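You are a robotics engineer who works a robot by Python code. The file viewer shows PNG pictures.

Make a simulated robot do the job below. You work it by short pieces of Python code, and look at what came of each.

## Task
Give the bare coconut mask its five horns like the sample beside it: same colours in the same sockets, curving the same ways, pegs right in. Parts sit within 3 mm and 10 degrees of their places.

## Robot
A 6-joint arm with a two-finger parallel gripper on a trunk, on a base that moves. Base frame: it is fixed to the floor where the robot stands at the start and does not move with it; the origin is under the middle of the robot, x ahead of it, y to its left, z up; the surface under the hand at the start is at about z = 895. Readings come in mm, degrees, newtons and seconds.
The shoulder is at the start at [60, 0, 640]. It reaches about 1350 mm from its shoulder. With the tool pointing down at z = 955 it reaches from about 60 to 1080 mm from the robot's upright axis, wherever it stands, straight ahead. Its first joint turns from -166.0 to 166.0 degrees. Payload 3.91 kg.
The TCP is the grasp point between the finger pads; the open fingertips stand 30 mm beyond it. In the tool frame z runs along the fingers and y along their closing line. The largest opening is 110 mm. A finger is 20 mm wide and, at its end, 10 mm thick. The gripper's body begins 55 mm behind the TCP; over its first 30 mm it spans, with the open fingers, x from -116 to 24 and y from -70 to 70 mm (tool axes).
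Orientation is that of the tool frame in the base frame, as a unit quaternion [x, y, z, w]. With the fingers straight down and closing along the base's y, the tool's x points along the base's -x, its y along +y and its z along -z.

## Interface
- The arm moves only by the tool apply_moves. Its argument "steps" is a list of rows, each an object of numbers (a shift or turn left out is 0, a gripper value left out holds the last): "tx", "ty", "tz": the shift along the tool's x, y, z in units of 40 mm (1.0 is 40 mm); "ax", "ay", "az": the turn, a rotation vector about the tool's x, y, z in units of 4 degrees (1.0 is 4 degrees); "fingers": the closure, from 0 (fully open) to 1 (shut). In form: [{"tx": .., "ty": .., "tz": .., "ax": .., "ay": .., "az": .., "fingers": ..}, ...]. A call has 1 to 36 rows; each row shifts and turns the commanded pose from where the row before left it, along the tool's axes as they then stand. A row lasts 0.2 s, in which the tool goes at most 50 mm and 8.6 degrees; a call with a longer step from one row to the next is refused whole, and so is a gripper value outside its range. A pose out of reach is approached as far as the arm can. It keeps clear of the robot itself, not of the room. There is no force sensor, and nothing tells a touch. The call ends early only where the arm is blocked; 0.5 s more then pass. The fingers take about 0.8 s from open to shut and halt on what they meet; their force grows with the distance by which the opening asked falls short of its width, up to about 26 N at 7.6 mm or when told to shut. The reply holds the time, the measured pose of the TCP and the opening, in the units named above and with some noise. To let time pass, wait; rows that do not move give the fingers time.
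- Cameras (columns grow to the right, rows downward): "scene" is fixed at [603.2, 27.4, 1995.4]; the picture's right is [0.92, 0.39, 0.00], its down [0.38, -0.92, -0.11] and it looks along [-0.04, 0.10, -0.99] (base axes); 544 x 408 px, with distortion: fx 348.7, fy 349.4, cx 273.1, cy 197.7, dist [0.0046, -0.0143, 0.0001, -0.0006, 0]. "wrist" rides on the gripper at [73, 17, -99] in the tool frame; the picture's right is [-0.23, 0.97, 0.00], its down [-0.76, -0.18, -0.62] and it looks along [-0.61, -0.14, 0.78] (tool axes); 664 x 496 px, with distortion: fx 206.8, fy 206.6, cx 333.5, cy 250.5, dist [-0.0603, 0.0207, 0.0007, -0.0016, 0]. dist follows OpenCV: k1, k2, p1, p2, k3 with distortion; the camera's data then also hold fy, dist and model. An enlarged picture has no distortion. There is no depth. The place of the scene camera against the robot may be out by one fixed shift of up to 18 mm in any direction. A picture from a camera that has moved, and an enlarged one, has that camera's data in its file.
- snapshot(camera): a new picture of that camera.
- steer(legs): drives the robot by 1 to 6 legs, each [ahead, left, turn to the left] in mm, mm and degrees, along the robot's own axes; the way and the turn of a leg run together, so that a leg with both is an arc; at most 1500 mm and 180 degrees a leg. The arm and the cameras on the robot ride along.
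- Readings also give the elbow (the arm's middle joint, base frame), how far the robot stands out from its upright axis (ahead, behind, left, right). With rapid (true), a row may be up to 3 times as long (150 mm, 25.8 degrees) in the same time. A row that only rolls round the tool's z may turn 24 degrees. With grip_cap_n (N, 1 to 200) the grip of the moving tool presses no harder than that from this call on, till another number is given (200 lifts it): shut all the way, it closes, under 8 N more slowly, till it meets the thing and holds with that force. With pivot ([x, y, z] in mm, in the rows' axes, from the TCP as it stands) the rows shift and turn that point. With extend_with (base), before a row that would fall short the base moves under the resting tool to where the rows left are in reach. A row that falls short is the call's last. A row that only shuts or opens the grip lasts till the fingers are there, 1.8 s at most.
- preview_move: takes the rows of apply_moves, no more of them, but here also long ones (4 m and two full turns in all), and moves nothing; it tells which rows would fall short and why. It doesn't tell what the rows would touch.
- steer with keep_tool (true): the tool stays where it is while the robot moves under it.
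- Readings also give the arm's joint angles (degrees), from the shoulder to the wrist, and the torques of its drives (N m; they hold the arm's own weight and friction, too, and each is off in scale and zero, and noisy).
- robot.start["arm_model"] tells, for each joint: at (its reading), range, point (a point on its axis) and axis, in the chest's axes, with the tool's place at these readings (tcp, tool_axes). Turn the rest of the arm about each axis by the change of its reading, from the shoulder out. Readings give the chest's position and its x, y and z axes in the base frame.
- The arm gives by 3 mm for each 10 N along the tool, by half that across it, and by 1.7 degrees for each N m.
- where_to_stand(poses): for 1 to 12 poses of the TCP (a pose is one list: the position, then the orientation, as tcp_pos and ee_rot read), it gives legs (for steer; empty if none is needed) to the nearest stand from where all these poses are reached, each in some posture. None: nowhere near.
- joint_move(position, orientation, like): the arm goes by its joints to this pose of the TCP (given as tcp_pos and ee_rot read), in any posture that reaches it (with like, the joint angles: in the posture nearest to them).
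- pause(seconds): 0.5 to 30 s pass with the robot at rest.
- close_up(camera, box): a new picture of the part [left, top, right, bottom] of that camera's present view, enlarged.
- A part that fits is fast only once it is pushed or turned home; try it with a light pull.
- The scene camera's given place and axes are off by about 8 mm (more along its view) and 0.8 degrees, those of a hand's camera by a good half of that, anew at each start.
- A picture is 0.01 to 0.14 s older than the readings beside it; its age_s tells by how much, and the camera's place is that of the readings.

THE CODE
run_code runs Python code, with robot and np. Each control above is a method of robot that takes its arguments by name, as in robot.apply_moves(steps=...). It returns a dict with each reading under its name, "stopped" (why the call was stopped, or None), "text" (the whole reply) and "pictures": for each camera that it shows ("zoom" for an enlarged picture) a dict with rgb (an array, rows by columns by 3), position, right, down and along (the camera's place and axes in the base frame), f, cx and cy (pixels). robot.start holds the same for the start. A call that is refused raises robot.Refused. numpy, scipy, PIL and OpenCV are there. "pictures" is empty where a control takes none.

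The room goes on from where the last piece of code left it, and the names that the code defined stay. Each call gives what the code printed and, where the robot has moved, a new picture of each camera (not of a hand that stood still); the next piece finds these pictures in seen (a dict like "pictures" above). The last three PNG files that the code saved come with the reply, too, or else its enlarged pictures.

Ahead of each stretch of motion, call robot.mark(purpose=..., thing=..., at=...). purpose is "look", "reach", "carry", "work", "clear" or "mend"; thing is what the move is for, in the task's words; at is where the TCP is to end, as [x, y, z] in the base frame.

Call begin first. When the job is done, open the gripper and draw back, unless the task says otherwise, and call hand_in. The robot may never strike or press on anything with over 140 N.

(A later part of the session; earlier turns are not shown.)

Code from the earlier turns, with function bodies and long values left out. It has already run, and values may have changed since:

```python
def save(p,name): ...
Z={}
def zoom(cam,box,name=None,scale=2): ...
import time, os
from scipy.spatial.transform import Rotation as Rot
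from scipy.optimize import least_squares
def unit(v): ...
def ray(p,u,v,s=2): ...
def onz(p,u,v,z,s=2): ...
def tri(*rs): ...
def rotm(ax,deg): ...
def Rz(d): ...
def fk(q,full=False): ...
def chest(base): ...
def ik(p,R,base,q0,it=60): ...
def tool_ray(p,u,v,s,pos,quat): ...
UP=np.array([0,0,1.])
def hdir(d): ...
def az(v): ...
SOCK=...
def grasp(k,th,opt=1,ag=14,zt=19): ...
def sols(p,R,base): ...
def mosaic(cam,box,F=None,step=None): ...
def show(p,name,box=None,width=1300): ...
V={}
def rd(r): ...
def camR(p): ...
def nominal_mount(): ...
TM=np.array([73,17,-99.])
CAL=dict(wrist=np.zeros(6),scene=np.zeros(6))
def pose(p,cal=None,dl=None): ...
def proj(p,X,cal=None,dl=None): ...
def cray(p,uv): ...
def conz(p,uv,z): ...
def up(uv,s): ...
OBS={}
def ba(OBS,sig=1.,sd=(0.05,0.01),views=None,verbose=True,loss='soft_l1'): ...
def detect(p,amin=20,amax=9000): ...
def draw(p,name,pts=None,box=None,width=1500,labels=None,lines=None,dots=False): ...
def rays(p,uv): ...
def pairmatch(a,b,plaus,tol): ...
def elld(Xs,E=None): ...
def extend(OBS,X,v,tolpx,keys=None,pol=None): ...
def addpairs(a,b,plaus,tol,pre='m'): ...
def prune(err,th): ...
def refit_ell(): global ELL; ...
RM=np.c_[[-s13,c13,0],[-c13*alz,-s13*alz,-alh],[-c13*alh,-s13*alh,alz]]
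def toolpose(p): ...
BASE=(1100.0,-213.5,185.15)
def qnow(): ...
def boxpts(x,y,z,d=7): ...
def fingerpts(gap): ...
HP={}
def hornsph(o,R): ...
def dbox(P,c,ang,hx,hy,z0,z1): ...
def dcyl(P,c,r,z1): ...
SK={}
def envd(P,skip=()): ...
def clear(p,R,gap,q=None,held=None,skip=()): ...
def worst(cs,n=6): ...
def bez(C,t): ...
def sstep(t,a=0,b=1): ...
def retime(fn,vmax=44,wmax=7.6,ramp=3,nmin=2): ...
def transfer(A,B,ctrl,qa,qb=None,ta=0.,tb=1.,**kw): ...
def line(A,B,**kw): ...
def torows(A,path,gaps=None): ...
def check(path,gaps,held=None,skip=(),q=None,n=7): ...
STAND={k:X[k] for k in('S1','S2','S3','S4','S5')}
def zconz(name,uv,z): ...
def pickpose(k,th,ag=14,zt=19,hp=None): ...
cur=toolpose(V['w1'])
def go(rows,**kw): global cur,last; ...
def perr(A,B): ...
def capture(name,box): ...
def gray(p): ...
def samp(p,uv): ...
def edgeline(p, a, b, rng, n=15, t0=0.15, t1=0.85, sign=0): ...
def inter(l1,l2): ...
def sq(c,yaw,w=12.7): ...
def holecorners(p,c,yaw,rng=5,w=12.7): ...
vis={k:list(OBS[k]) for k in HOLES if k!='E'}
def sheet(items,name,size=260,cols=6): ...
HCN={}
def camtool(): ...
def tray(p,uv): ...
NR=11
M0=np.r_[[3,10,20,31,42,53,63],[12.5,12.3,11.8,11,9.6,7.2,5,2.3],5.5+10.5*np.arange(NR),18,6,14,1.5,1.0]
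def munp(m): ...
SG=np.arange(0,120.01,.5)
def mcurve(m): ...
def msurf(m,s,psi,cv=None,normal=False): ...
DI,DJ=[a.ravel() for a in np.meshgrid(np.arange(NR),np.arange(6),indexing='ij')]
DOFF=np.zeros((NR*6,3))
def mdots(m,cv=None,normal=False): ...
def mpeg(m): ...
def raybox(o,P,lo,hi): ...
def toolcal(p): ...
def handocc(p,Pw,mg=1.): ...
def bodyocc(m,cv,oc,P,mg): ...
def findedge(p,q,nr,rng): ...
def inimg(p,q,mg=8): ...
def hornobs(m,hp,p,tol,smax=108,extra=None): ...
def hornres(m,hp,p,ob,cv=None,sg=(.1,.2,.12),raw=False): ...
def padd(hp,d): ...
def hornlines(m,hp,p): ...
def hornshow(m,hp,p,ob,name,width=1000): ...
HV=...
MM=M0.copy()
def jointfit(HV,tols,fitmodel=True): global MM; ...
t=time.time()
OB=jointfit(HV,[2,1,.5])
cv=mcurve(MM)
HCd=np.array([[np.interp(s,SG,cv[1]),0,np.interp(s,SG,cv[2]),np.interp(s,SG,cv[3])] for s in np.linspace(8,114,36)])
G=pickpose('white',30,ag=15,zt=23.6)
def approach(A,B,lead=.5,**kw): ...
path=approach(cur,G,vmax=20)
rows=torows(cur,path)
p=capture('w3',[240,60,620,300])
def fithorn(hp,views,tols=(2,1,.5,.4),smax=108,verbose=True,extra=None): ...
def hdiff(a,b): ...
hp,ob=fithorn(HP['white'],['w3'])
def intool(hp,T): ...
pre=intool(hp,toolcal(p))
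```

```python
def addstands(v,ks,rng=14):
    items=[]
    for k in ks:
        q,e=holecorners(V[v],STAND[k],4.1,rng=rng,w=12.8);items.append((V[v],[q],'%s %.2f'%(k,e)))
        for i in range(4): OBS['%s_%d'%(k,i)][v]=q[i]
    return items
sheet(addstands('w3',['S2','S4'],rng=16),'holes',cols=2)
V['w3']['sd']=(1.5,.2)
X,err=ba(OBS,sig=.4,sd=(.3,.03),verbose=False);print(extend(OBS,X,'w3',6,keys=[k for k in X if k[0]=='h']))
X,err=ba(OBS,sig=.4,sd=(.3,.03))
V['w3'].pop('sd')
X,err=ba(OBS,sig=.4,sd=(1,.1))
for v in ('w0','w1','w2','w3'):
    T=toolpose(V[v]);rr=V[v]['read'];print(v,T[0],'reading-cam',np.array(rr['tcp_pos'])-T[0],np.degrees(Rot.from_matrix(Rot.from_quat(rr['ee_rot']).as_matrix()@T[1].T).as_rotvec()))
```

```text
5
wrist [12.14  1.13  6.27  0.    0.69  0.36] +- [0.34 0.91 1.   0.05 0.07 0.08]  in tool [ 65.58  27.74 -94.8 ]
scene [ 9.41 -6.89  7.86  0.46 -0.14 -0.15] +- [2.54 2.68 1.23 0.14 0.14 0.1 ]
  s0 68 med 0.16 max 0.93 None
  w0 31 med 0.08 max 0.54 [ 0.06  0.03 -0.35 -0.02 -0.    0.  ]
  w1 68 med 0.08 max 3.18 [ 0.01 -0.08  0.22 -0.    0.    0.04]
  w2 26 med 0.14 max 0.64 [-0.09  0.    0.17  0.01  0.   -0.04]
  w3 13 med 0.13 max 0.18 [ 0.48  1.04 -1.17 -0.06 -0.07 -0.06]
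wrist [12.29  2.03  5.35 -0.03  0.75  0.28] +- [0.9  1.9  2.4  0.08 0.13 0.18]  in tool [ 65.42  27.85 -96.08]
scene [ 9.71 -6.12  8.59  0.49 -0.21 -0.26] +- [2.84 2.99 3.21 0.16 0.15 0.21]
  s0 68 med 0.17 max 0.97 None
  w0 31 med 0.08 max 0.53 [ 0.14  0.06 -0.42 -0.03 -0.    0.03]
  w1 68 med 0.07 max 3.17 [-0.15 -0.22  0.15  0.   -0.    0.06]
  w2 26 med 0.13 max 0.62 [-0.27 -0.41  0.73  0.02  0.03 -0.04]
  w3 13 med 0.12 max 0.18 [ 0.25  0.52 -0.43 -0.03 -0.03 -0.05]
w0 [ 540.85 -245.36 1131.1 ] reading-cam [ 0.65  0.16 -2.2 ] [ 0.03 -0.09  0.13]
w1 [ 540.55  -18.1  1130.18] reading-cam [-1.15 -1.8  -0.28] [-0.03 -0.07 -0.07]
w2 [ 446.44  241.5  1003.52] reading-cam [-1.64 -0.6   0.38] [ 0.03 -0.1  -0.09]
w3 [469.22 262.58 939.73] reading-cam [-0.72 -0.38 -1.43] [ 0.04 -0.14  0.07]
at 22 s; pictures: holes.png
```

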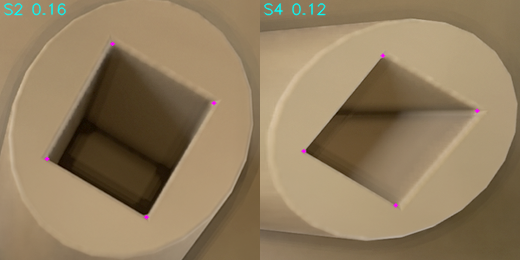

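```python
robot.mark(purpose='reach',thing='white horn',at=G[0].round(1).tolist())
c0=cur
go([{'fingers':1.0}]);print(perr(cur,c0))
p=capture('w4',[240,60,620,300])
hp,ob=fithorn(hp,['w4'],tols=(3,2,1,.5,.4));print(hdiff(hp,HP['white']))
hornshow(MM,hp,p,ob['w4'],'fit')
held=intool(hp,toolcal(p));print(held, held[0]+held[1][:,2]*15)
```

```text
time_s: 22.9
tcp_pos: [468.9, 262.4, 938.0]
ee_rot: [0.888, 0.378, 0.24, -0.101]
finger_gap: 23.4
joint angles: [37.6, 16.6, 0.0, 86.1, -29.6, 84.6, -73.7]
joint torques: [-0.66, -41.77, 0.38, -22.09, -0.83, 0.54, 0.08]
elbow: [859.1, -106.6, 1193.4]
joints allow a turn about the tool's z of: [240.0, -90.0]
robot x, y, heading: [1100.7, -215.5, -174.8]
stands out: [734.0, 305.0, 305.0, 570.0]
chest position: [1037.7, -220.0, 640.0]
chest axes: [[-0.9959, -0.0899, -0.0036], [0.0899, -0.9959, 0.0021], [-0.0038, 0.0018, 1.0]]
(array([ 0.25,  0.18, -0.33]), array([-0.01, -0.07, -0.  ]))
  w4 [(6, 0.05), (31, 0.03), (34, 0.02)]
  sd [0.07 0.52 0.12 0.57 0.23 0.4 ]
(array([-0.52, -3.52,  3.02]), array([-0.02, -0.77, -0.42]))
(array([12.42,  0.91, 27.96]), array([[-0.06,  0.47, -0.88],
       [ 0.99,  0.13, -0.01],
       [ 0.11, -0.87, -0.47]])) [-0.78  0.82 20.85]
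at 23 s; pictures: scene, wrist, fit.png
```

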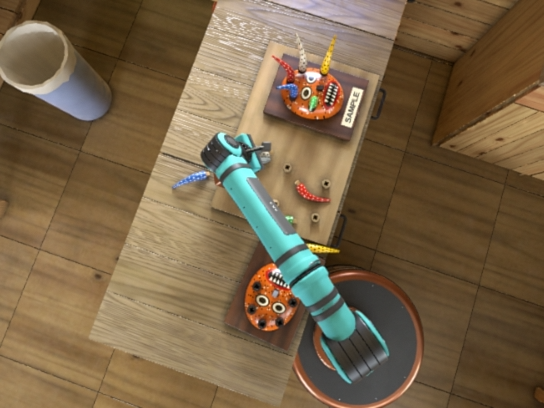

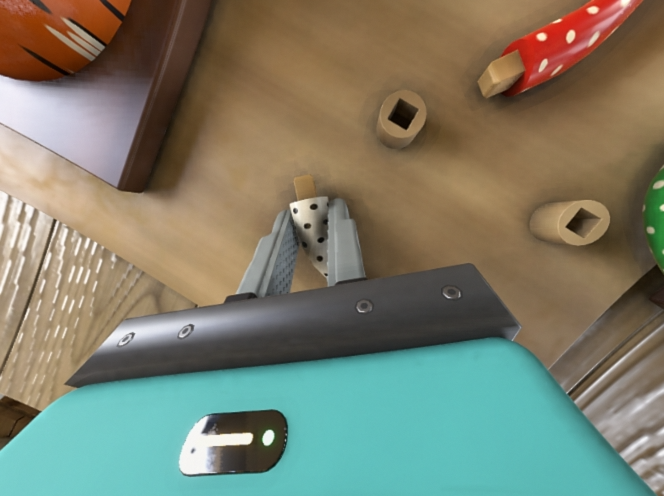

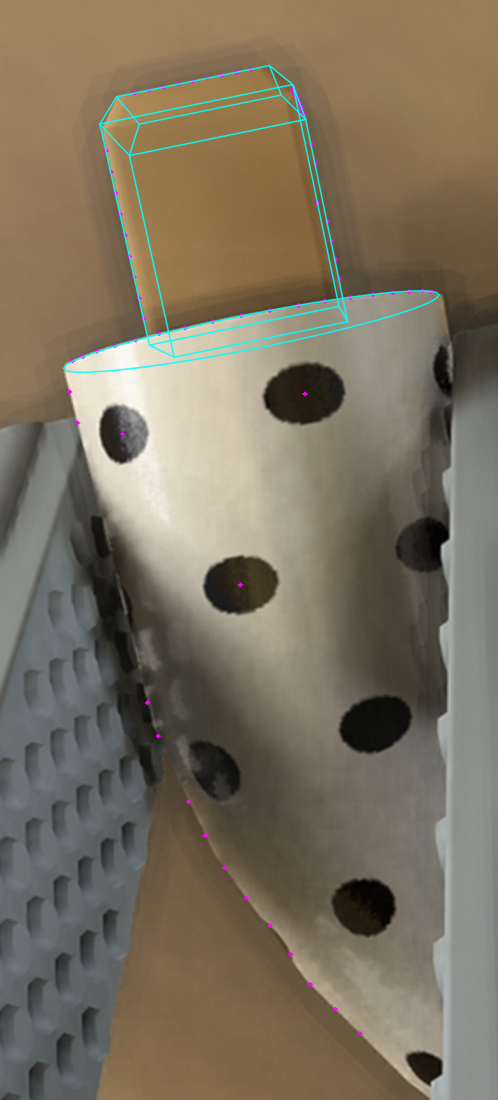

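```python
def ellfit(P):
    c=P.mean(0);s=P.std();Q=(P-c)/s;A=np.c_[Q[:,0]**2,Q[:,0]*Q[:,1],Q[:,1]**2,Q];w=np.ones(len(P))
    for _ in range(8):
        k=np.linalg.lstsq(A*w[:,None],w,rcond=None)[0];g=np.c_[2*k[0]*Q[:,0]+k[1]*Q[:,1]+k[3],k[1]*Q[:,0]+2*k[2]*Q[:,1]+k[4]]
        e=(A@k-1)/np.linalg.norm(g,axis=1)*s;w=1/(1+(e/.6)**2)
    return c+s*np.linalg.solve([[2*k[0],k[1]],[k[1],2*k[2]]],-k[3:]),e
def localdots(p,hp,light,smax=95,extra=None):
    o,Rh=hp;cv=mcurve(MM);oc=(pose(p)[0]-o)@Rh;W=lambda P:P@Rh.T+o;P,N=mdots(MM,cv,True);v=oc-P;v/=np.linalg.norm(v,axis=1)[:,None]
    s=MM[15:15+NR][DI];ps=np.radians(MM[26]+60*DJ+30*(DI%2));q=proj(p,W(P));out=[]
    k=((N*v).sum(1)>.42)&(s<smax)&inimg(p,q,25)&~handocc(p,W(P),2)
    if extra: k&=~extra(p,W(P))
    vi=np.where(k)[0]
    if len(vi): vi=vi[~bodyocc(MM,cv,oc,P[vi]+N[vi]*1.5,0)]
    an=np.linspace(0,2*np.pi,32,endpoint=False);rr=np.arange(.45,1.6,.02)
    for i in vi:
        ds=1.65 if DI[i]<4 else 1.65+.3*(DI[i]-3)
        B=proj(p,W(msurf(MM,s[i]+ds*np.cos(an),ps[i]+np.radians(10)*np.sin(an),cv)));B=B-B.mean(0);c=q[i].copy()
        try:
            for it in range(3):
                I=samp(p,c+B[:,None]*rr[None,:,None]);I=np.log(8+(I.min(2) if light else I.max(2)))*(-1 if light else 1)
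                Gm=I[:,4:]-I[:,:-4];I2=samp(p,c+B[:,None]*rr[None,:,None]);I2=(I2.min(2) if light else I2.max(2))*(-1 if light else 1);Gm=I2[:,4:]-I2[:,:-4]
                j=Gm.argmax(1);ix=np.arange(Gm.shape[1]);w=(Gm-.5*Gm.max(1)[:,None]).clip(0)*(np.abs(ix[None]-j[:,None])<9)+1e-12
                E=c+B*((w*rr[2:-2]).sum(1)/w.sum(1))[:,None];c,e=ellfit(E)
        except np.linalg.LinAlgError: continue
        sz=np.linalg.norm(B,axis=1).mean()
        if (np.abs(e)<max(.5,.04*sz)).mean()>.75 and np.linalg.norm(c-q[i])<.6*sz: out.append([c[0],c[1],np.pi*sz*sz,light])
    D=p['dots'] if len(p['dots']) else np.zeros((0,4))
    new=[d for d in out if not len(D) or np.linalg.norm(D[:,:2]-d[:2],axis=1).min()>3]
    dif=[np.linalg.norm(D[:,:2]-d[:2],axis=1).min() for d in out if len(D)]
    if new: p['dots']=np.vstack([D,new])
    return len(out),len(new),np.round([d for d in dif if d<3],2)
LIGHT=dict(white=False,yellow=False,red=True,green=True,blue=True)
print(localdots(V['w4'],hp,False))
HV['white'].append('w3')
for k in HV:
    for v in HV[k]: print(k,v,localdots(V[v],HP[k],LIGHT[k]))
hp,ob=fithorn(hp,['w4'],tols=(1,.5,.4));hornshow(MM,hp,V['w4'],ob['w4'],'fit')
held=intool(hp,toolcal(V['w4']));print(held, held[0]+held[1][:,2]*15)
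```

```text
(2, 0, array([0.31, 0.24]))
white s0 (0, 0, array([], dtype=float64))
white w1 (0, 0, array([], dtype=float64))
white w2 (0, 0, array([], dtype=float64))
white w3 (0, 0, array([], dtype=float64))
red s0 (3, 2, array([0.08]))
red w0 (0, 0, array([], dtype=float64))
red w1 (7, 1, array([0.1 , 0.08, 0.02, 0.43, 0.21, 0.51]))
red w2 (0, 0, array([], dtype=float64))
green s0 (3, 1, array([0.25, 0.11]))
green w0 (2, 1, array([0.47]))
green w1 (10, 0, array([0.09, 0.4 , 0.31, 0.26, 2.85, 0.24, 0.12, 0.2 , 0.14, 0.39]))
green w2 (0, 0, array([], dtype=float64))
yellow s0 (10, 6, array([0.3 , 0.07, 0.27, 0.23]))
yellow w0 (0, 0, array([], dtype=float64))
blue s0 (1, 1, array([], dtype=float64))
blue w1 (1, 1, array([], dtype=float64))
  w4 [(6, 0.05), (31, 0.03), (34, 0.02)]
  sd [0.07 0.52 0.12 0.57 0.23 0.4 ]
(array([12.42,  0.91, 27.96]), array([[-0.06,  0.47, -0.88],
       [ 0.99,  0.13, -0.01],
       [ 0.11, -0.87, -0.47]])) [-0.78  0.82 20.85]
at 23 s; pictures: fit.png
```

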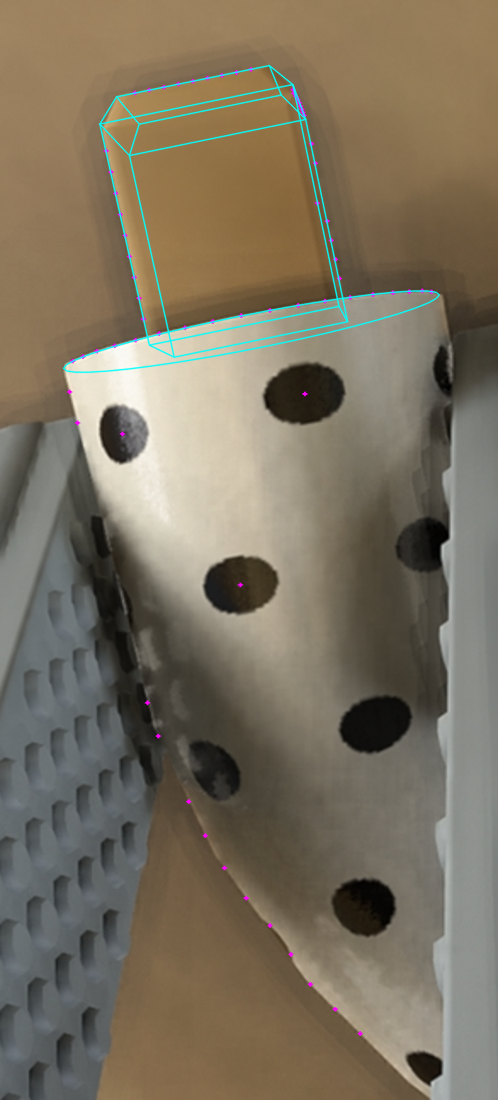

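```python
def ellfit(P):
    c=P.mean(0);s=(P-c).std();Q=(P-c)/s;A=np.c_[Q[:,0]**2,Q[:,0]*Q[:,1],Q[:,1]**2,Q];w=np.ones(len(P))
    for _ in range(8):
        k=np.linalg.lstsq(A*w[:,None],w,rcond=None)[0];g=np.c_[2*k[0]*Q[:,0]+k[1]*Q[:,1]+k[3],k[1]*Q[:,0]+2*k[2]*Q[:,1]+k[4]]
        e=(A@k-1)/np.linalg.norm(g,axis=1)*s;w=1/(1+(e/.8)**2)
    return c+s*np.linalg.solve([[2*k[0],k[1]],[k[1],2*k[2]]],-k[3:]),e
p=V['w2'];hq=HP['white']
o,Rh=hq;cv=mcurve(MM);oc=(pose(p)[0]-o)@Rh;W=lambda P:P@Rh.T+o;P,N=mdots(MM,cv,True);v=oc-P;v/=np.linalg.norm(v,axis=1)[:,None]
q=proj(p,W(P));k=((N*v).sum(1)>.42);print(np.where(k)[0],inimg(p,q,25)[k],handocc(p,W(P),2)[k],bodyocc(MM,cv,oc,P[k]+N[k]*1.5,0))
print(np.linalg.norm(p['dots'][None,:,:2]-q[k][:,None],axis=2).min(1))
print(localdots(V['w2'],HP['white'],False))
```

```text
[ 1  2  6  7 13 14 18 19 25 26 30 31 37 38 42 43 49 50 54 55 61 62] [ True  True  True  True  True  True  True  True  True  True  True  True  True  True  True  True  True  True  True  True  True  True] [False False False False False False False False False False  True  True  True  True  True  True  True  True False False False False] [False False False False False False False False False False False False False False False False False False False False False False]
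[  7.89  77.28   7.92   8.84   8.69   9.38   9.43   9.48  10.4    9.72  50.7   10.37  79.28  75.42 157.97 157.39 253.51 252.64 334.23 336.37 335.93 335.42]
(0, 0, array([], dtype=float64))
at 23 s; pictures: none, as the robot has not moved
```

```python
FOBS=[('w1',(715,697),.51167,(9.6,-55.05-.5,30)),('w1',(755,760),.51167,(-9.6,-55.05-.5,30)),('w2',(228,757),.58027,(9.6,-23.3-.5,30)),('w2',(264,836),.58027,(-9.6,-23.3-.5,30)),('w1',(1204,588),.51167,(9.6,55.05+1.2,30)),('w2',(467,703),.58027,(9.6,23.3+1.2,30))]
def fres(c):
    o=TM+RM@c[:3];R=RM@Rot.from_rotvec(np.radians(c[3:])).as_matrix();out=[]
    for v,uv,s,P in FOBS:
        Y=(np.array(P)-o)@R;p=V[v];out+=list((np.array([p['cx'],p['cy']])+p['f']*Y[:2]/Y[2]-up(uv,s))/4)
    return np.array(out)
import inspect
def ba(OBS,sig=.4,sd=(0.7,0.06),verbose=True):
    keys=[k for k in OBS if len(OBS[k])>=2]
    vs=sorted({v for k in keys for v in OBS[k]});wv=[v for v in vs if V[v]['cam']=='wrist']
    X0=np.array([tri(*[cray(V[v],uv) for v,uv in OBS[k].items()])[0] for k in keys])
    ob={v:(np.array([i for i,k in enumerate(keys) if v in OBS[k]]),np.array([OBS[k][v] for k in keys if v in OBS[k]])) for v in vs}
    n0=12+6*len(wv)
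    def res(x):
        X=x[n0:].reshape(-1,3);out=[]
        for v in vs:
            i,uv=ob[v];w=V[v]['cam']=='wrist'
            out.append(((proj(V[v],X[i],x[:6] if w else x[6:12],x[12+6*wv.index(v):18+6*wv.index(v)] if w else np.zeros(6))-uv)/sig).ravel())
        out.append(x[:6]/[8,8,8,.6,.6,.6]);out.append(x[6:12]/[14,14,18,.8,.8,.8]);out.append(fres(x[:6]))
        for j,v in enumerate(wv): out.append(x[12+6*j:18+6*j]/np.repeat(V[v].get('sd',sd),3))
        return np.concatenate(out)
    x=np.r_[CAL['wrist'],CAL['scene'],np.concatenate([V[v].get('dl',np.zeros(6)) for v in wv]),X0.ravel()]
    nim=sum(2*len(ob[v][0]) for v in vs);rowpt=np.concatenate([np.repeat(ob[v][0],2) for v in vs])
    for it in range(12):
        r0=res(x);J=np.zeros((len(r0),len(x)))
        for j in range(n0):
            xx=x.copy();xx[j]+=1e-4;J[:,j]=(res(xx)-r0)/1e-4
        for a in range(3):
            xx=x.copy();xx[n0+a::3]+=1e-4;J[np.arange(nim),n0+3*rowpt+a]=((res(xx)-r0)/1e-4)[:nim]
        w=np.ones(len(r0));e=np.repeat(np.linalg.norm(r0[:nim].reshape(-1,2),axis=1),2)
        if it>1: w[:nim]=1/np.sqrt(1+(e/2)**2)
        A=J*w[:,None];N=A.T@A+1e-9*np.eye(len(x));dx=-np.linalg.solve(N,A.T@(r0*w));x+=dx
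        if it>3 and np.abs(dx).max()<2e-3: break
    C=np.sqrt(np.diag(np.linalg.inv(N))[:12]);CAL['wrist']=x[:6];CAL['scene']=x[6:12]
    for j,v in enumerate(wv): V[v]['dl']=x[12+6*j:18+6*j]
    X={k:x[n0+3*i:n0+3*i+3] for i,k in enumerate(keys)}
    err={(k,v):float(np.linalg.norm(proj(V[v],X[k])[0]-OBS[k][v])) for k in keys for v in OBS[k]}
    for k in STAND: STAND[k]=np.mean([X['%s_%d'%(k,i)] for i in range(4)],0)
    if verbose:
        print('wrist',CAL['wrist'],'+-',C[:6],' in tool',TM+RM@CAL['wrist'][:3],'fres',np.abs(fres(x[:6])).max().round(1));print('scene',CAL['scene'],'+-',C[6:])
        for v in vs:
            e=[b for (k,vv),b in err.items() if vv==v];print(' ',v,len(e),'med %.2f max %.2f'%(np.median(e),max(e)),V[v].get('dl'))
    return X,err
X,err=ba(OBS);print(STAND)
OB=jointfit(HV,[1.5,.6],fitmodel=False)
for k in HV:
    for v in HV[k]: print(k,v,localdots(V[v],HP[k],LIGHT[k]))
```

```text
wrist [11.49  0.76  6.41 -0.01  0.7   0.36] +- [0.26 0.26 0.55 0.06 0.07 0.08]  in tool [ 65.92  27.15 -94.47] fres 0.6
scene [10.17 -6.5   7.4   0.5  -0.19 -0.17] +- [2.61 2.76 1.54 0.15 0.14 0.09]
  s0 68 med 0.17 max 0.94 None
  w0 31 med 0.09 max 0.54 [ 0.22  0.54 -0.11 -0.   -0.    0.02]
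  w1 68 med 0.07 max 3.12 [-0.29 -0.6   0.61  0.02  0.01  0.06]
  w2 26 med 0.13 max 0.65 [-0.3  -0.47  0.41  0.02  0.01 -0.04]
  w3 13 med 0.13 max 0.21 [ 0.35  0.51 -0.9  -0.03 -0.02 -0.04]
{'S1': array([431.81, 222.57, 926.56]), 'S2': array([559.24, 262.08, 926.41]), 'S3': array([689.76, 261.97, 926.37]), 'S4': array([568.19, 142.54, 926.36]), 'S5': array([697.94, 152.23, 926.45])}
white s0 [(18, 0.07), (126, 0.09), (35, 0.23)]
white w1 [(24, 0.09), (123, 0.08), (32, 0.04)]
white w2 [(18, 0.06), (77, 0.08), (24, 0.03)]
white w3 [(20, 0.07), (69, 0.07), (32, 0.05)]
red s0 [(20, 0.06), (126, 0.06), (36, 0.1)]
red w0 [(14, 0.09), (95, 0.15), (0, None)]
red w1 [(20, 0.16), (122, 0.12), (32, 0.08)]
red w2 [(12, 0.19), (94, 0.1), (36, 0.04)]
green s0 [(16, 0.06), (124, 0.11), (36, 0.2)]
green w0 [(22, 0.12), (125, 0.11), (29, 0.14)]
green w1 [(26, 0.07), (124, 0.08), (33, 0.1)]
green w2 [(20, 0.19), (125, 0.09), (29, 0.01)]
yellow s0 [(22, 0.08), (126, 0.15), (34, 0.08)]
yellow w0 [(10, 0.16), (105, 0.08), (21, 0.02)]
blue s0 [(14, 0.07), (128, 0.08), (31, 0.17)]
blue w1 [(14, 0.09), (67, 0.14), (34, 0.07)]
white [487.39 283.45 918.94] a [-0.69 -0.72 -0.02] c [ 0.72 -0.69 -0.13] az -133.89
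red [614.07 225.67 918.79] a [ 0.83 -0.56 -0.02] c [ 0.56  0.82 -0.13] az -34.15
green [638.24 116.64 918.93] a [-0.96 -0.28 -0.02] c [ 0.28 -0.96 -0.01] az -163.99
yellow [709.71  57.54 906.51] a [0.92 0.28 0.27] c [ 0.27  0.06 -0.96] az 17.26
blue [327.09 142.81 905.91] a [-0.64 -0.61  0.47] c [-0.34 -0.32 -0.88] az -136.09
white s0 (14, 5, array([0.04, 0.11, 0.05, 0.09, 0.06, 0.04, 0.07, 0.1 , 0.25]))
white w1 (14, 2, array([0.23, 0.17, 0.18, 0.11, 0.16, 0.45, 0.14, 0.12, 0.16, 0.06, 0.07, 0.18]))
white w2 (10, 0, array([0.03, 0.2 , 0.03, 0.15, 0.16, 0.17, 0.1 , 0.07, 0.04, 0.11]))
white w3 (8, 0, array([0.29, 0.16, 0.07, 0.15, 1.11, 0.18, 0.3 , 0.07]))
red s0 (16, 6, array([0.06, 0.15, 0.05, 0.08, 0.09, 0.04, 0.06, 0.06, 0.05, 0.21]))
red w0 (10, 3, array([0.01, 0.64, 0.2 , 0.23, 0.32, 0.24, 0.37]))
red w1 (17, 4, array([0.28, 0.08, 0.45, 0.09, 0.43, 0.08, 0.02, 0.14, 0.51, 0.43, 0.21, 0.47, 0.01]))
red w2 (6, 0, array([0.33, 0.05, 0.32, 0.21, 0.28, 0.08]))
green s0 (11, 4, array([0.26, 0.05, 0.16, 0.03, 0.05, 0.01, 0.06]))
green w0 (12, 1, array([0.4 , 0.44, 1.1 , 0.22, 0.21, 0.23, 0.79, 0.58, 0.19, 0.24, 0.2 ]))
green w1 (15, 2, array([0.09, 0.4 , 0.32, 0.03, 0.25, 0.23, 0.06, 0.24, 0.1 , 0.24, 0.26, 0.14, 0.38]))
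green w2 (10, 1, array([0.24, 0.29, 0.21, 0.66, 0.11, 0.04, 0.13, 0.32, 0.05]))
yellow s0 (14, 4, array([0.06, 0.3 , 0.07, 0.07, 0.1 , 0.25, 0.1 , 0.21, 0.22, 0.13]))
yellow w0 (6, 1, array([0.33, 0.22, 0.74, 0.28, 0.93]))
blue s0 (15, 7, array([2.35, 0.03, 0.07, 0.17, 0.42, 0.12, 0.03, 0.09]))
blue w1 (11, 4, array([0.2 , 0.22, 0.21, 0.04, 0.38, 0.12, 0.16]))
at 23 s; pictures: none, as the robot has not moved
```

```python
_ho=handocc
def handocc(p,Pw,mg=1.): return _ho(p,Pw,min(mg,1.3))
for it in range(2):
    OB=jointfit(HV,[.6],fitmodel=True) if it==0 else jointfit(HV,[.5],fitmodel=False)
    DOFF[:]=0;P0d=mdots(MM);new=np.zeros_like(DOFF)
    for i in range(len(DOFF)):
        L=[(k,v,ob['d'][1][list(ob['d'][0]).index(i)],ob['px']) for (k,v),ob in OB.items() if i in ob['d'][0]]
        if len(L)>=2:
            new[i]=least_squares(lambda d:np.concatenate([(proj(V[v],HP[k][0]+HP[k][1]@(P0d[i]+d))[0]-uv)/np.hypot(.05*px,.3) for k,v,uv,px in L]+[d/.2]),np.zeros(3),loss='soft_l1').x
    DOFF[:]=new
print(munp(MM),np.abs(DOFF).max())
h3,_=fithorn(HP['white'],['w3'],tols=(1,.5,.4));print('single-view check w3',hdiff(h3,HP['white']),intool(h3,toolcal(V['w3']))[0])
h2,_=fithorn(HP['white'],['w2'],tols=(1,.5,.4));print('single-view check w2',hdiff(h2,HP['white']))
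T4=toolcal(V['w4']);hp=(T4[0]+T4[1]@held[0],T4[1]@held[1])
print(localdots(V['w4'],hp,False))
hp,ob=fithorn(hp,['w4'],tols=(1,.5,.4));hornshow(MM,hp,V['w4'],ob['w4'],'fit')
held=intool(hp,T4);print(held, held[0]+held[1][:,2]*15)
```

```text
white s0 [(28, 0.09), (126, 0.1), (35, 0.23)]
white w1 [(28, 0.1), (123, 0.08), (32, 0.04)]
white w2 [(20, 0.07), (77, 0.08), (25, 0.03)]
white w3 [(20, 0.07), (69, 0.07), (32, 0.05)]
red s0 [(32, 0.07), (125, 0.05), (36, 0.08)]
red w0 [(20, 0.09), (95, 0.13), (0, None)]
red w1 [(30, 0.13), (121, 0.12), (32, 0.08)]
red w2 [(10, 0.12), (94, 0.11), (36, 0.04)]
green s0 [(24, 0.09), (124, 0.11), (36, 0.19)]
green w0 [(24, 0.12), (125, 0.11), (29, 0.13)]
green w1 [(30, 0.06), (124, 0.09), (33, 0.12)]
green w2 [(20, 0.18), (125, 0.1), (28, 0.01)]
yellow s0 [(30, 0.07), (126, 0.15), (34, 0.08)]
yellow w0 [(12, 0.19), (106, 0.1), (21, 0.04)]
blue s0 [(28, 0.09), (128, 0.08), (31, 0.14)]
blue w1 [(20, 0.08), (67, 0.15), (34, 0.06)]
white [487.39 283.44 918.96] a [-0.69 -0.72 -0.02] c [ 0.72 -0.69 -0.13] az -133.91
red [614.08 225.67 918.78] a [ 0.83 -0.56 -0.02] c [ 0.56  0.82 -0.13] az -34.14
green [638.24 116.65 918.93] a [-0.96 -0.28 -0.02] c [ 0.28 -0.96 -0.01] az -164.0
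yellow [709.69  57.52 906.55] a [0.92 0.29 0.27] c [ 0.27  0.06 -0.96] az 17.29
blue [327.14 142.78 905.94] a [-0.64 -0.61  0.47] c [-0.34 -0.32 -0.88] az -136.23
white s0 [(28, 0.07), (125, 0.1), (33, 0.22)]
white w1 [(32, 0.06), (123, 0.08), (32, 0.03)]
white w2 [(20, 0.03), (78, 0.08), (26, 0.04)]
white w3 [(20, 0.03), (70, 0.07), (34, 0.05)]
red s0 [(36, 0.06), (125, 0.05), (36, 0.08)]
red w0 [(24, 0.08), (95, 0.13), (0, None)]
red w1 [(34, 0.04), (121, 0.13), (32, 0.08)]
red w2 [(16, 0.06), (93, 0.11), (36, 0.07)]
green s0 [(26, 0.07), (124, 0.11), (36, 0.19)]
green w0 [(28, 0.07), (126, 0.11), (29, 0.13)]
green w1 [(32, 0.02), (124, 0.08), (33, 0.11)]
green w2 [(26, 0.08), (125, 0.1), (29, 0.02)]
yellow s0 [(32, 0.06), (126, 0.15), (34, 0.05)]
yellow w0 [(12, 0.08), (106, 0.09), (21, 0.06)]
blue s0 [(28, 0.04), (128, 0.08), (31, 0.17)]
blue w1 [(22, 0.05), (67, 0.15), (34, 0.08)]
white [487.39 283.43 918.96] a [-0.69 -0.72 -0.02] c [ 0.72 -0.69 -0.13] az -133.9
red [614.08 225.65 918.82] a [ 0.83 -0.56 -0.02] c [ 0.55  0.82 -0.13] az -34.13
green [638.25 116.65 918.92] a [-0.96 -0.28 -0.02] c [ 0.28 -0.96 -0.01] az -164.0
yellow [709.68  57.51 906.6 ] a [0.92 0.29 0.27] c [ 0.27  0.06 -0.96] az 17.28
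blue [327.04 142.82 905.83] a [-0.64 -0.61  0.47] c [-0.34 -0.32 -0.88] az -136.13
(array([ 5.82, 16.11, 27.93, 37.45, 44.92, 51.95, 59.89]), array([12.37, 12.22, 11.86, 10.25,  8.65,  6.62,  4.97,  2.64]), array([  5.11,  15.37,  25.72,  36.13,  47.44,  60.04,  74.04,  89.47, 105.  , 130.  , 140.  ]), np.float64(14.947306958071248), np.float64(6.022464200563495), np.float64(14.989744701054533), np.float64(2.185552825571593), np.float64(1.2051663006201279)) 0.30402145838747613
  w3 [(20, 0.02), (71, 0.04), (34, 0.01)]
  sd [0.03 0.17 0.04 0.3  0.07 0.28]
single-view check w3 (array([ 0.07, -0.04,  0.07]), array([-0.19, -0.12, -0.04])) [13.47 -1.33 30.66]
  w2 [(20, 0.02), (80, 0.06), (25, 0.01)]
  sd [0.06 0.23 0.06 0.31 0.07 0.38]
single-view check w2 (array([-0.02, -0.01,  0.19]), array([-0.07,  0.09,  0.03]))
(0, 0, array([], dtype=float64))
  w4 [(10, 0.01), (31, 0.03), (33, 0.01)]
  sd [0.04 0.23 0.06 0.42 0.13 0.35]
(array([13.07,  0.22, 29.44]), array([[-0.07,  0.47, -0.88],
       [ 0.99,  0.12, -0.01],
       [ 0.1 , -0.88, -0.47]])) [-0.15  0.07 22.35]
at 23 s; pictures: fit.png
```

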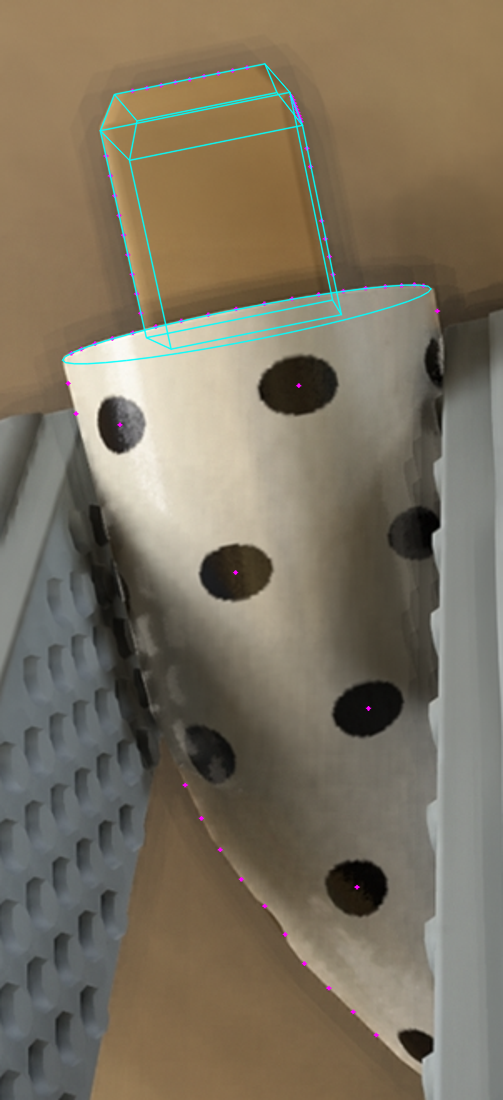

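```python
SD=np.array([13.5,12.8])  # outer radius, hole width
def sockpts(c,yaw,kind,t,sd=None):
    r,w=SD if sd is None else sd
    P=np.zeros((len(t),3));k=kind==0;P[k]=np.c_[r*np.cos(t[k,0]),r*np.sin(t[k,0]),t[k,1]]
    k=kind==1;P[k]=np.c_[t[k]*w/2,0*t[k,0]]@Rz(yaw).T
    return P+c
def sceneocc(p,Pw,own,heldw=None):
    o=pose(p)[0];d=o-Pw;d/=np.linalg.norm(d,axis=1)[:,None];Q=(Pw[:,None]+d[:,None]*np.arange(1,150,1.5)[None,:,None]).reshape(-1,3)
    occ=np.zeros(len(Q),bool)
    for k,(c,a) in SK.items():
        if k!=own: occ|=dcyl(Q,c,13.5,c[2])<.7
    occ|=dcyl(Q,NOSE,11,NOSE[2])<.5
    for k,hp in list(p.get('horns',{}).items())+([('held',heldw)] if heldw is not None else []):
        S_=hornsph(*hp);Y=(Q-hp[0])@hp[1]
        occ|=((np.linalg.norm(Q[:,None]-S_[None,::2,:3],axis=2)-S_[::2,3]).min(1)<1)&(Y[:,2]>-.5)
        occ|=(np.hypot(Y[:,0],Y[:,1])<13)&(Y[:,2]>-.5)&(Y[:,2]<12)
        if k=='held': occ|=(np.abs(Y[:,:2]).max(1)<6.7)&(Y[:,2]>-15.6)&(Y[:,2]<0)
    return occ.reshape(len(Pw),-1).any(1)|handocc(p,Pw)
NOSE=np.array([668,-103,981.])
def heldworld(p):
    if 'held' not in p: return None
    T=toolcal(p);return T[0]+T[1]@p['held'][0],T[1]@p['held'][1]
def sockobs(k,p,tol):
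    c,yaw=SK[k];o=pose(p)[0];oc=o-c;dist=np.linalg.norm(oc);px=p['f']/dist;el=np.degrees(np.arcsin(oc[2]/dist))
    an=np.radians(np.arange(0,360,7.5));t=[(a,0) for a in an];kind=[0]*len(an);t2=[(a+.02,0) for a in an]
    a0=np.arctan2(oc[1],oc[0]);da=np.arccos(min(1,SD[0]/np.hypot(*oc[:2])))
    if el<62:
        for a in(a0+da,a0-da):
            for z in np.arange(-1.5,-11,-1.5): t.append((a,z));t2.append((a,z-.5));kind.append(0)
    if el>8:
        for s in np.linspace(-.75,.75,9):
            for f_ in(lambda s:(1,s),lambda s:(-1,s),lambda s:(s,1),lambda s:(s,-1)): t.append(f_(s));t2.append(f_(s+.05));kind.append(1)
    t,t2,kind=np.array(t,float),np.array(t2,float),np.array(kind);P=sockpts(c,yaw,kind,t);q=proj(p,P);tg=proj(p,sockpts(c,yaw,kind,t2))-q;tg/=np.linalg.norm(tg,axis=1)[:,None];nr=np.c_[tg[:,1],-tg[:,0]]
    g=inimg(p,q)&(((P-o)@pose(p)[1])[:,2]>10)
    if g.any(): g[g]=~sceneocc(p,P[g],k,heldworld(p))
    if k in p.get('horns',{}): g&=(t[:,1]<0)&(kind==0)
    if not g.any(): return None
    e,ok=findedge(p,q[g],nr[g],max(2,tol*px));return kind[g][ok],t[g][ok],e[ok],nr[g][ok],px
def sockres(c,yaw,p,ob,sd=None,dl=None,raw=False):
    kind,t,e,nr,px=ob;r=((proj(p,sockpts(c,yaw,kind,t,sd),dl=dl)-e)*nr).sum(1)
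    return r/px if raw else r/np.hypot(.15*px,.4)/1.7
for n in('b2','b3'): Z[n]['cam']='scene';V[n]=Z[n]
SV=dict(yellow=['s0','b3','w0','w1'],white=['s0','b2','w0','w1'],red=['s0','b2','w0'],blue=['s0','b2','w0'],green=['s0','b2','b3'])
for k,n in dict(yellow='A',white='B',red='C',blue='D',green='E').items():
    vs=[v for v in vis[n]]
    c=tri(*[cray(V[v],HCN[n,v].mean(0)) for v in vs])[0] if len(vs)>1 else conz(V['s0'],HCN[n,'s0'].mean(0),977.5)
    SK[k]=(c,SOCK[k][1]);print(k,c)
def fitsocks(tols):
    global SD
    ks=list(SK)
    for tol in tols:
        ob={(k,v):sockobs(k,V[v],tol) for k in ks for v in SV[k]};ob={a:b for a,b in ob.items() if b is not None}
        x0=np.r_[np.concatenate([np.r_[SK[k][0],SK[k][1]] for k in ks]),SD]
        def res(x):
            Y=x[:20].reshape(5,4);return np.concatenate([sockres(Y[ks.index(k),:3],Y[ks.index(k),3],V[v],o,x[20:]) for (k,v),o in ob.items()]+[(Y[:,2]-Y[:,2].mean())/.15])
        f=least_squares(res,x0,loss='cauchy');SD=f.x[20:]
        for i,k in enumerate(ks): SK[k]=(f.x[4*i:4*i+3],f.x[4*i+3])
    for k in ks: print(k,SK[k][0],round(SK[k][1],2),{v:(len(ob[k,v][0]),round(float(np.median(np.abs(sockres(*SK[k],V[v],ob[k,v],raw=True)))),2)) for v in SV[k] if (k,v) in ob})
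    print(SD);return ob
ob=fitsocks([1.2,.7,.5])
sheet([(V[v],[o[2]],k+' '+v) for (k,v),o in ob.items()],'socks',size=280,cols=5)
```

```text
yellow [613.96 -99.18 977.18]
white [ 626.   -164.19  976.68]
red [ 668.46 -189.16  975.54]
blue [ 712.09 -165.85  975.72]
green [ 726.17 -100.9   977.5 ]
yellow [613.98 -99.27 977.28] 179.11 {'s0': (84, 0.21), 'b3': (82, 0.15), 'w0': (75, 0.12), 'w1': (84, 0.21)}
white [ 625.98 -164.43  975.82] 224.02 {'s0': (83, 0.13), 'b2': (83, 0.06), 'w0': (54, 0.09), 'w1': (76, 0.17)}
red [ 668.64 -189.26  975.34] 268.86 {'s0': (83, 0.16), 'b2': (84, 0.08), 'w0': (97, 0.1)}
blue [ 712.14 -165.92  975.76] 314.19 {'s0': (83, 0.14), 'b2': (84, 0.06), 'w0': (84, 0.06)}
green [ 726.31 -101.2   975.95] -0.67 {'s0': (84, 0.14), 'b2': (83, 0.08), 'b3': (83, 0.08)}
[12.82 12.51]
at 23 s; pictures: socks.png
```

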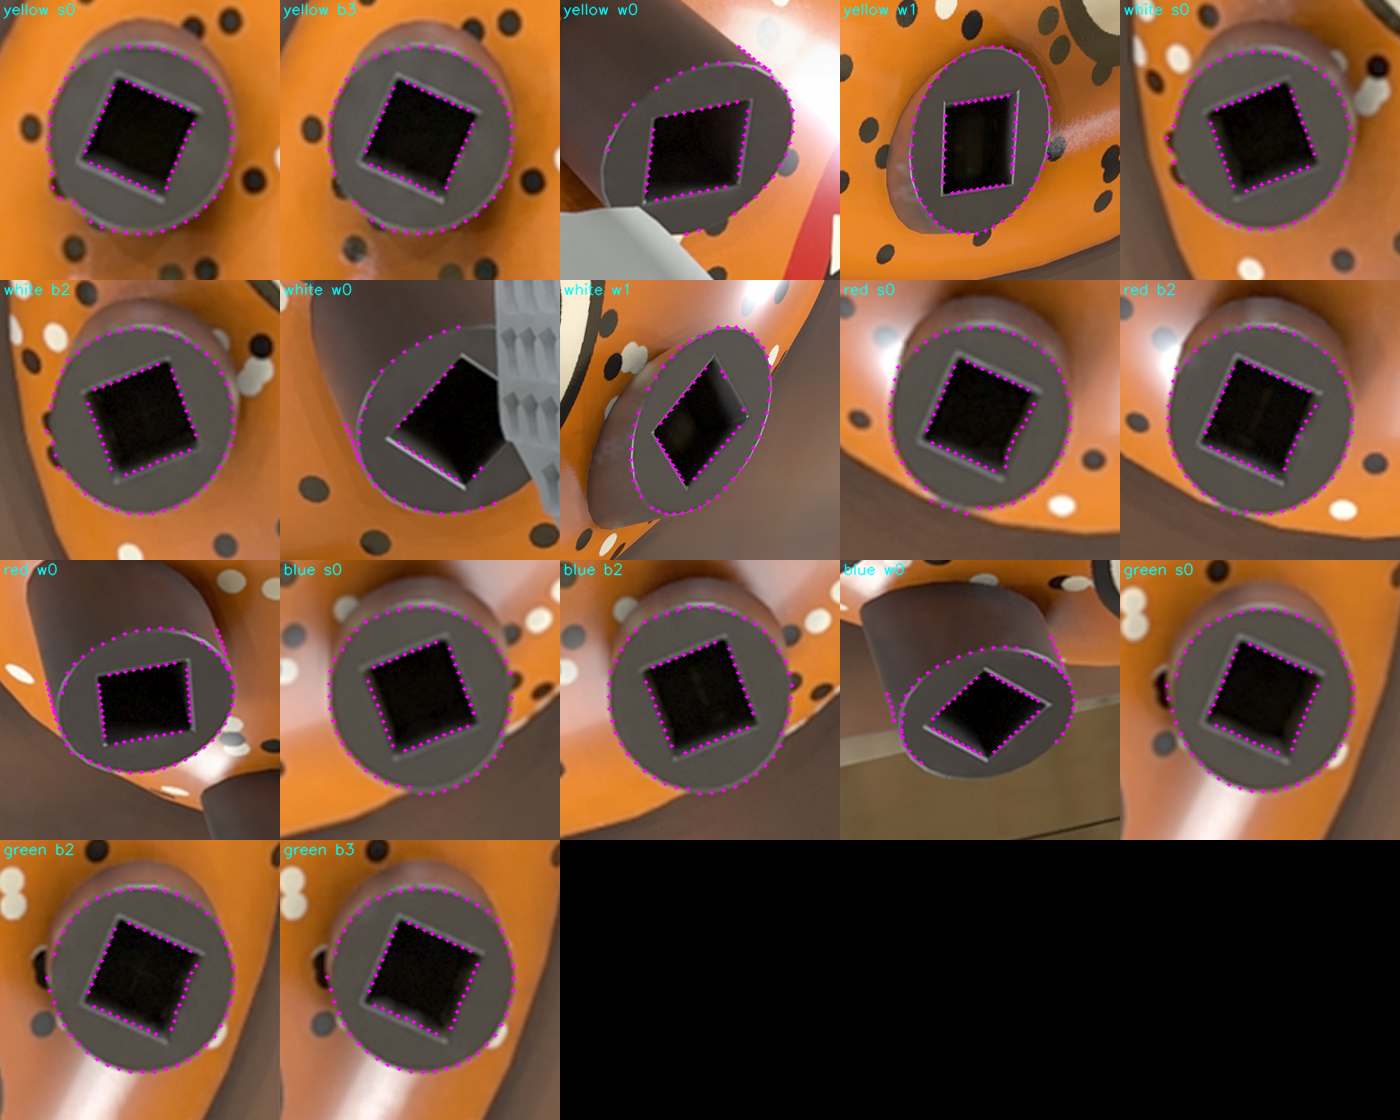

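```python
ZT,ZTRAY,ZB=895,906.5,910
refit_ell()
def sockframe(k,h=0):
    c=hdir(SK[k][1]);return SK[k][0]+UP*h,np.c_[c,np.cross(UP,c),UP]
def placepose(k,held,h=0):
    o,Rh=sockframe(k,h);R=Rh@held[1].T;return o-R@held[0],R
LIE=dict(HP);del HP['white']
Pl=placepose('white',held,0);print(Pl[0],Pl[1][:,2],sols(*Pl,BASE)[0].round(0));print(worst([clear(*Pl,36,sols(*Pl,BASE)[0])],10))
A=toolcal(V['w3']);Hv=placepose('white',held,30)
path=transfer(A,Hv,[A[0]+UP*170,Hv[0]+UP*190],qnow(),ta=.06,tb=.9)
check(path,24,held=held,n=12);rows=torows(A,path);print(robot.preview_move(steps=rows)['text'])
print(np.array([p for p,R in path]).round(0))
```

```text
ell [ 671.48 -102.27  916.95   78.36   88.25   54.08   -1.25] [0.4 1.5 0.  0.6 0.1 0.2 0.1 0.5 0.1 0.1 1.4 0.4 0.5 0.  2.3 0.1 0.  0.3 0.5]
[ 641.35 -176.86 1001.26] [-0.68  0.56 -0.47] [-10. -32. 134. -64.  53.  83.]
[(('finger', 'sock_white'), (5.0, 0)), (('finger', 'mask'), (16.0, 0)), (('finger', 'sock_red'), (20.6, 0)), (('rail', 'sock_blue'), (29.9, 0)), (('finger', 'sock_blue'), (31.7, 0)), (('finger', 'sock_yellow'), (33.7, 0)), (('rail', 'sock_red'), (34.8, 0)), (('finger', 'nose'), (35.7, 0)), (('cam', 'board'), (42.8, 0)), (('rail', 'mask'), (55.4, 0))]
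24 rows; joints min [-10. -32.  83. -61.  54. -75.] max [ 38.  17. 131. -29.  89.  80.] maxstep 10.9
[(('held', 'S1'), (6.9, 0)), (('held', 'tray'), (9.0, 0)), (('finger', 'tray'), (9.8, 0)), (('held', 'sock_white'), (15.0, 23)), (('held', 'table'), (20.5, 0)), (('finger', 'table'), (21.3, 0)), (('copper', 'tray'), (30.3, 0)), (('finger', 'sock_white'), (32.3, 23)), (('held', 'sock_red'), (35.3, 23)), (('finger', 'S1'), (37.2, 0)), (('held', 'mask'), (37.3, 23)), (('copper', 'S1'), (39.2, 0))]
every row is in reach
[[ 470.  263.  947.]
 [ 471.  258.  969.]
 [ 478.  242. 1002.]
 [ 487.  218. 1032.]
 [ 496.  194. 1052.]
 [ 505.  173. 1067.]
 [ 513.  151. 1079.]
 [ 521.  130. 1090.]
 [ 529.  110. 1099.]
 [ 538.   89. 1107.]
 [ 546.   69. 1113.]
 [ 554.   48. 1119.]
 [ 562.   28. 1123.]
 [ 570.    7. 1127.]
 [ 578.  -14. 1129.]
 [ 586.  -35. 1130.]
 [ 594.  -57. 1130.]
 [ 603.  -79. 1128.]
 [ 612. -103. 1123.]
 [ 623. -129. 1112.]
 [ 635. -160. 1087.]
 [ 640. -174. 1057.]
 [ 641. -177. 1037.]
 [ 641. -177. 1031.]]
at 23 s; pictures: scene, wrist
```

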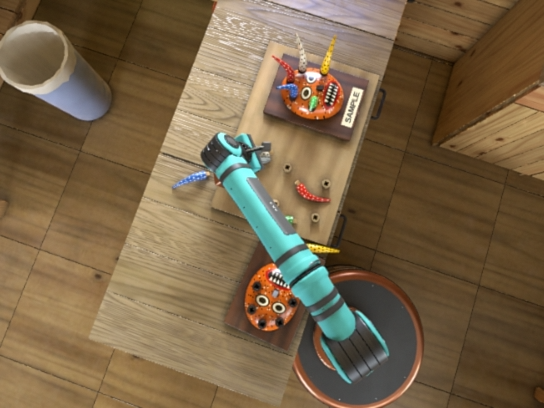

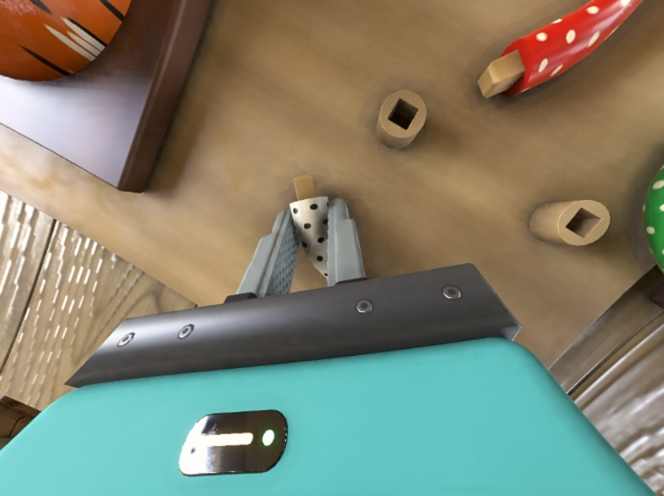

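```python
path=transfer(A,Hv,[A[0]+UP*140,Hv[0]+UP*130],qnow(),ta=.06,tb=.92)
check(path,24,held=held,n=6);rows=torows(A,path)
robot.mark(purpose='carry',thing='white horn',at=Pl[0].round(1).tolist())
go(rows);print(perr(cur,Hv))
p=capture('w5',[150,0,600,300]);p['held']=held
draw(p,'w5',dots=True,pts=proj(p,np.array([c for c,a in SK.values()])),lines=hornlines(MM,heldworld(p),p))
```

```text
23 rows; joints min [-10. -32.  84. -61.  54. -75.] max [ 37.  17. 131. -29.  88.  80.] maxstep 10.5
[(('held', 'S1'), (6.9, 0)), (('held', 'tray'), (9.0, 0)), (('finger', 'tray'), (9.8, 0)), (('held', 'sock_white'), (15.0, 22)), (('held', 'table'), (20.5, 0)), (('finger', 'table'), (21.3, 0))]
time_s: 28.6
tcp_pos: [642.6, -178.9, 1030.8]
ee_rot: [0.81, -0.284, -0.481, -0.177]
finger_gap: 23.4
joint angles: [-10.4, -32.5, 0.0, 131.1, -61.5, 55.2, 79.6]
joint torques: [0.17, 7.68, 0.44, -23.84, -1.19, -0.06, 0.05]
elbow: [1310.4, -146.0, 1166.2]
joints allow a turn about the tool's z of: [90.0, -250.0]
robot x, y, heading: [1100.7, -215.5, -174.8]
stands out: [502.0, 305.0, 305.0, 305.0]
chest position: [1040.3, -221.0, 639.3]
chest axes: [[-0.9959, -0.09, -0.0004], [0.09, -0.9959, 0.0002], [-0.0004, 0.0002, 1.0]]
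(array([ 0.16, -0.02, -1.09]), array([ 0.16, -0.14, -0.09]))
at 29 s; pictures: scene, wrist, w5.png
```

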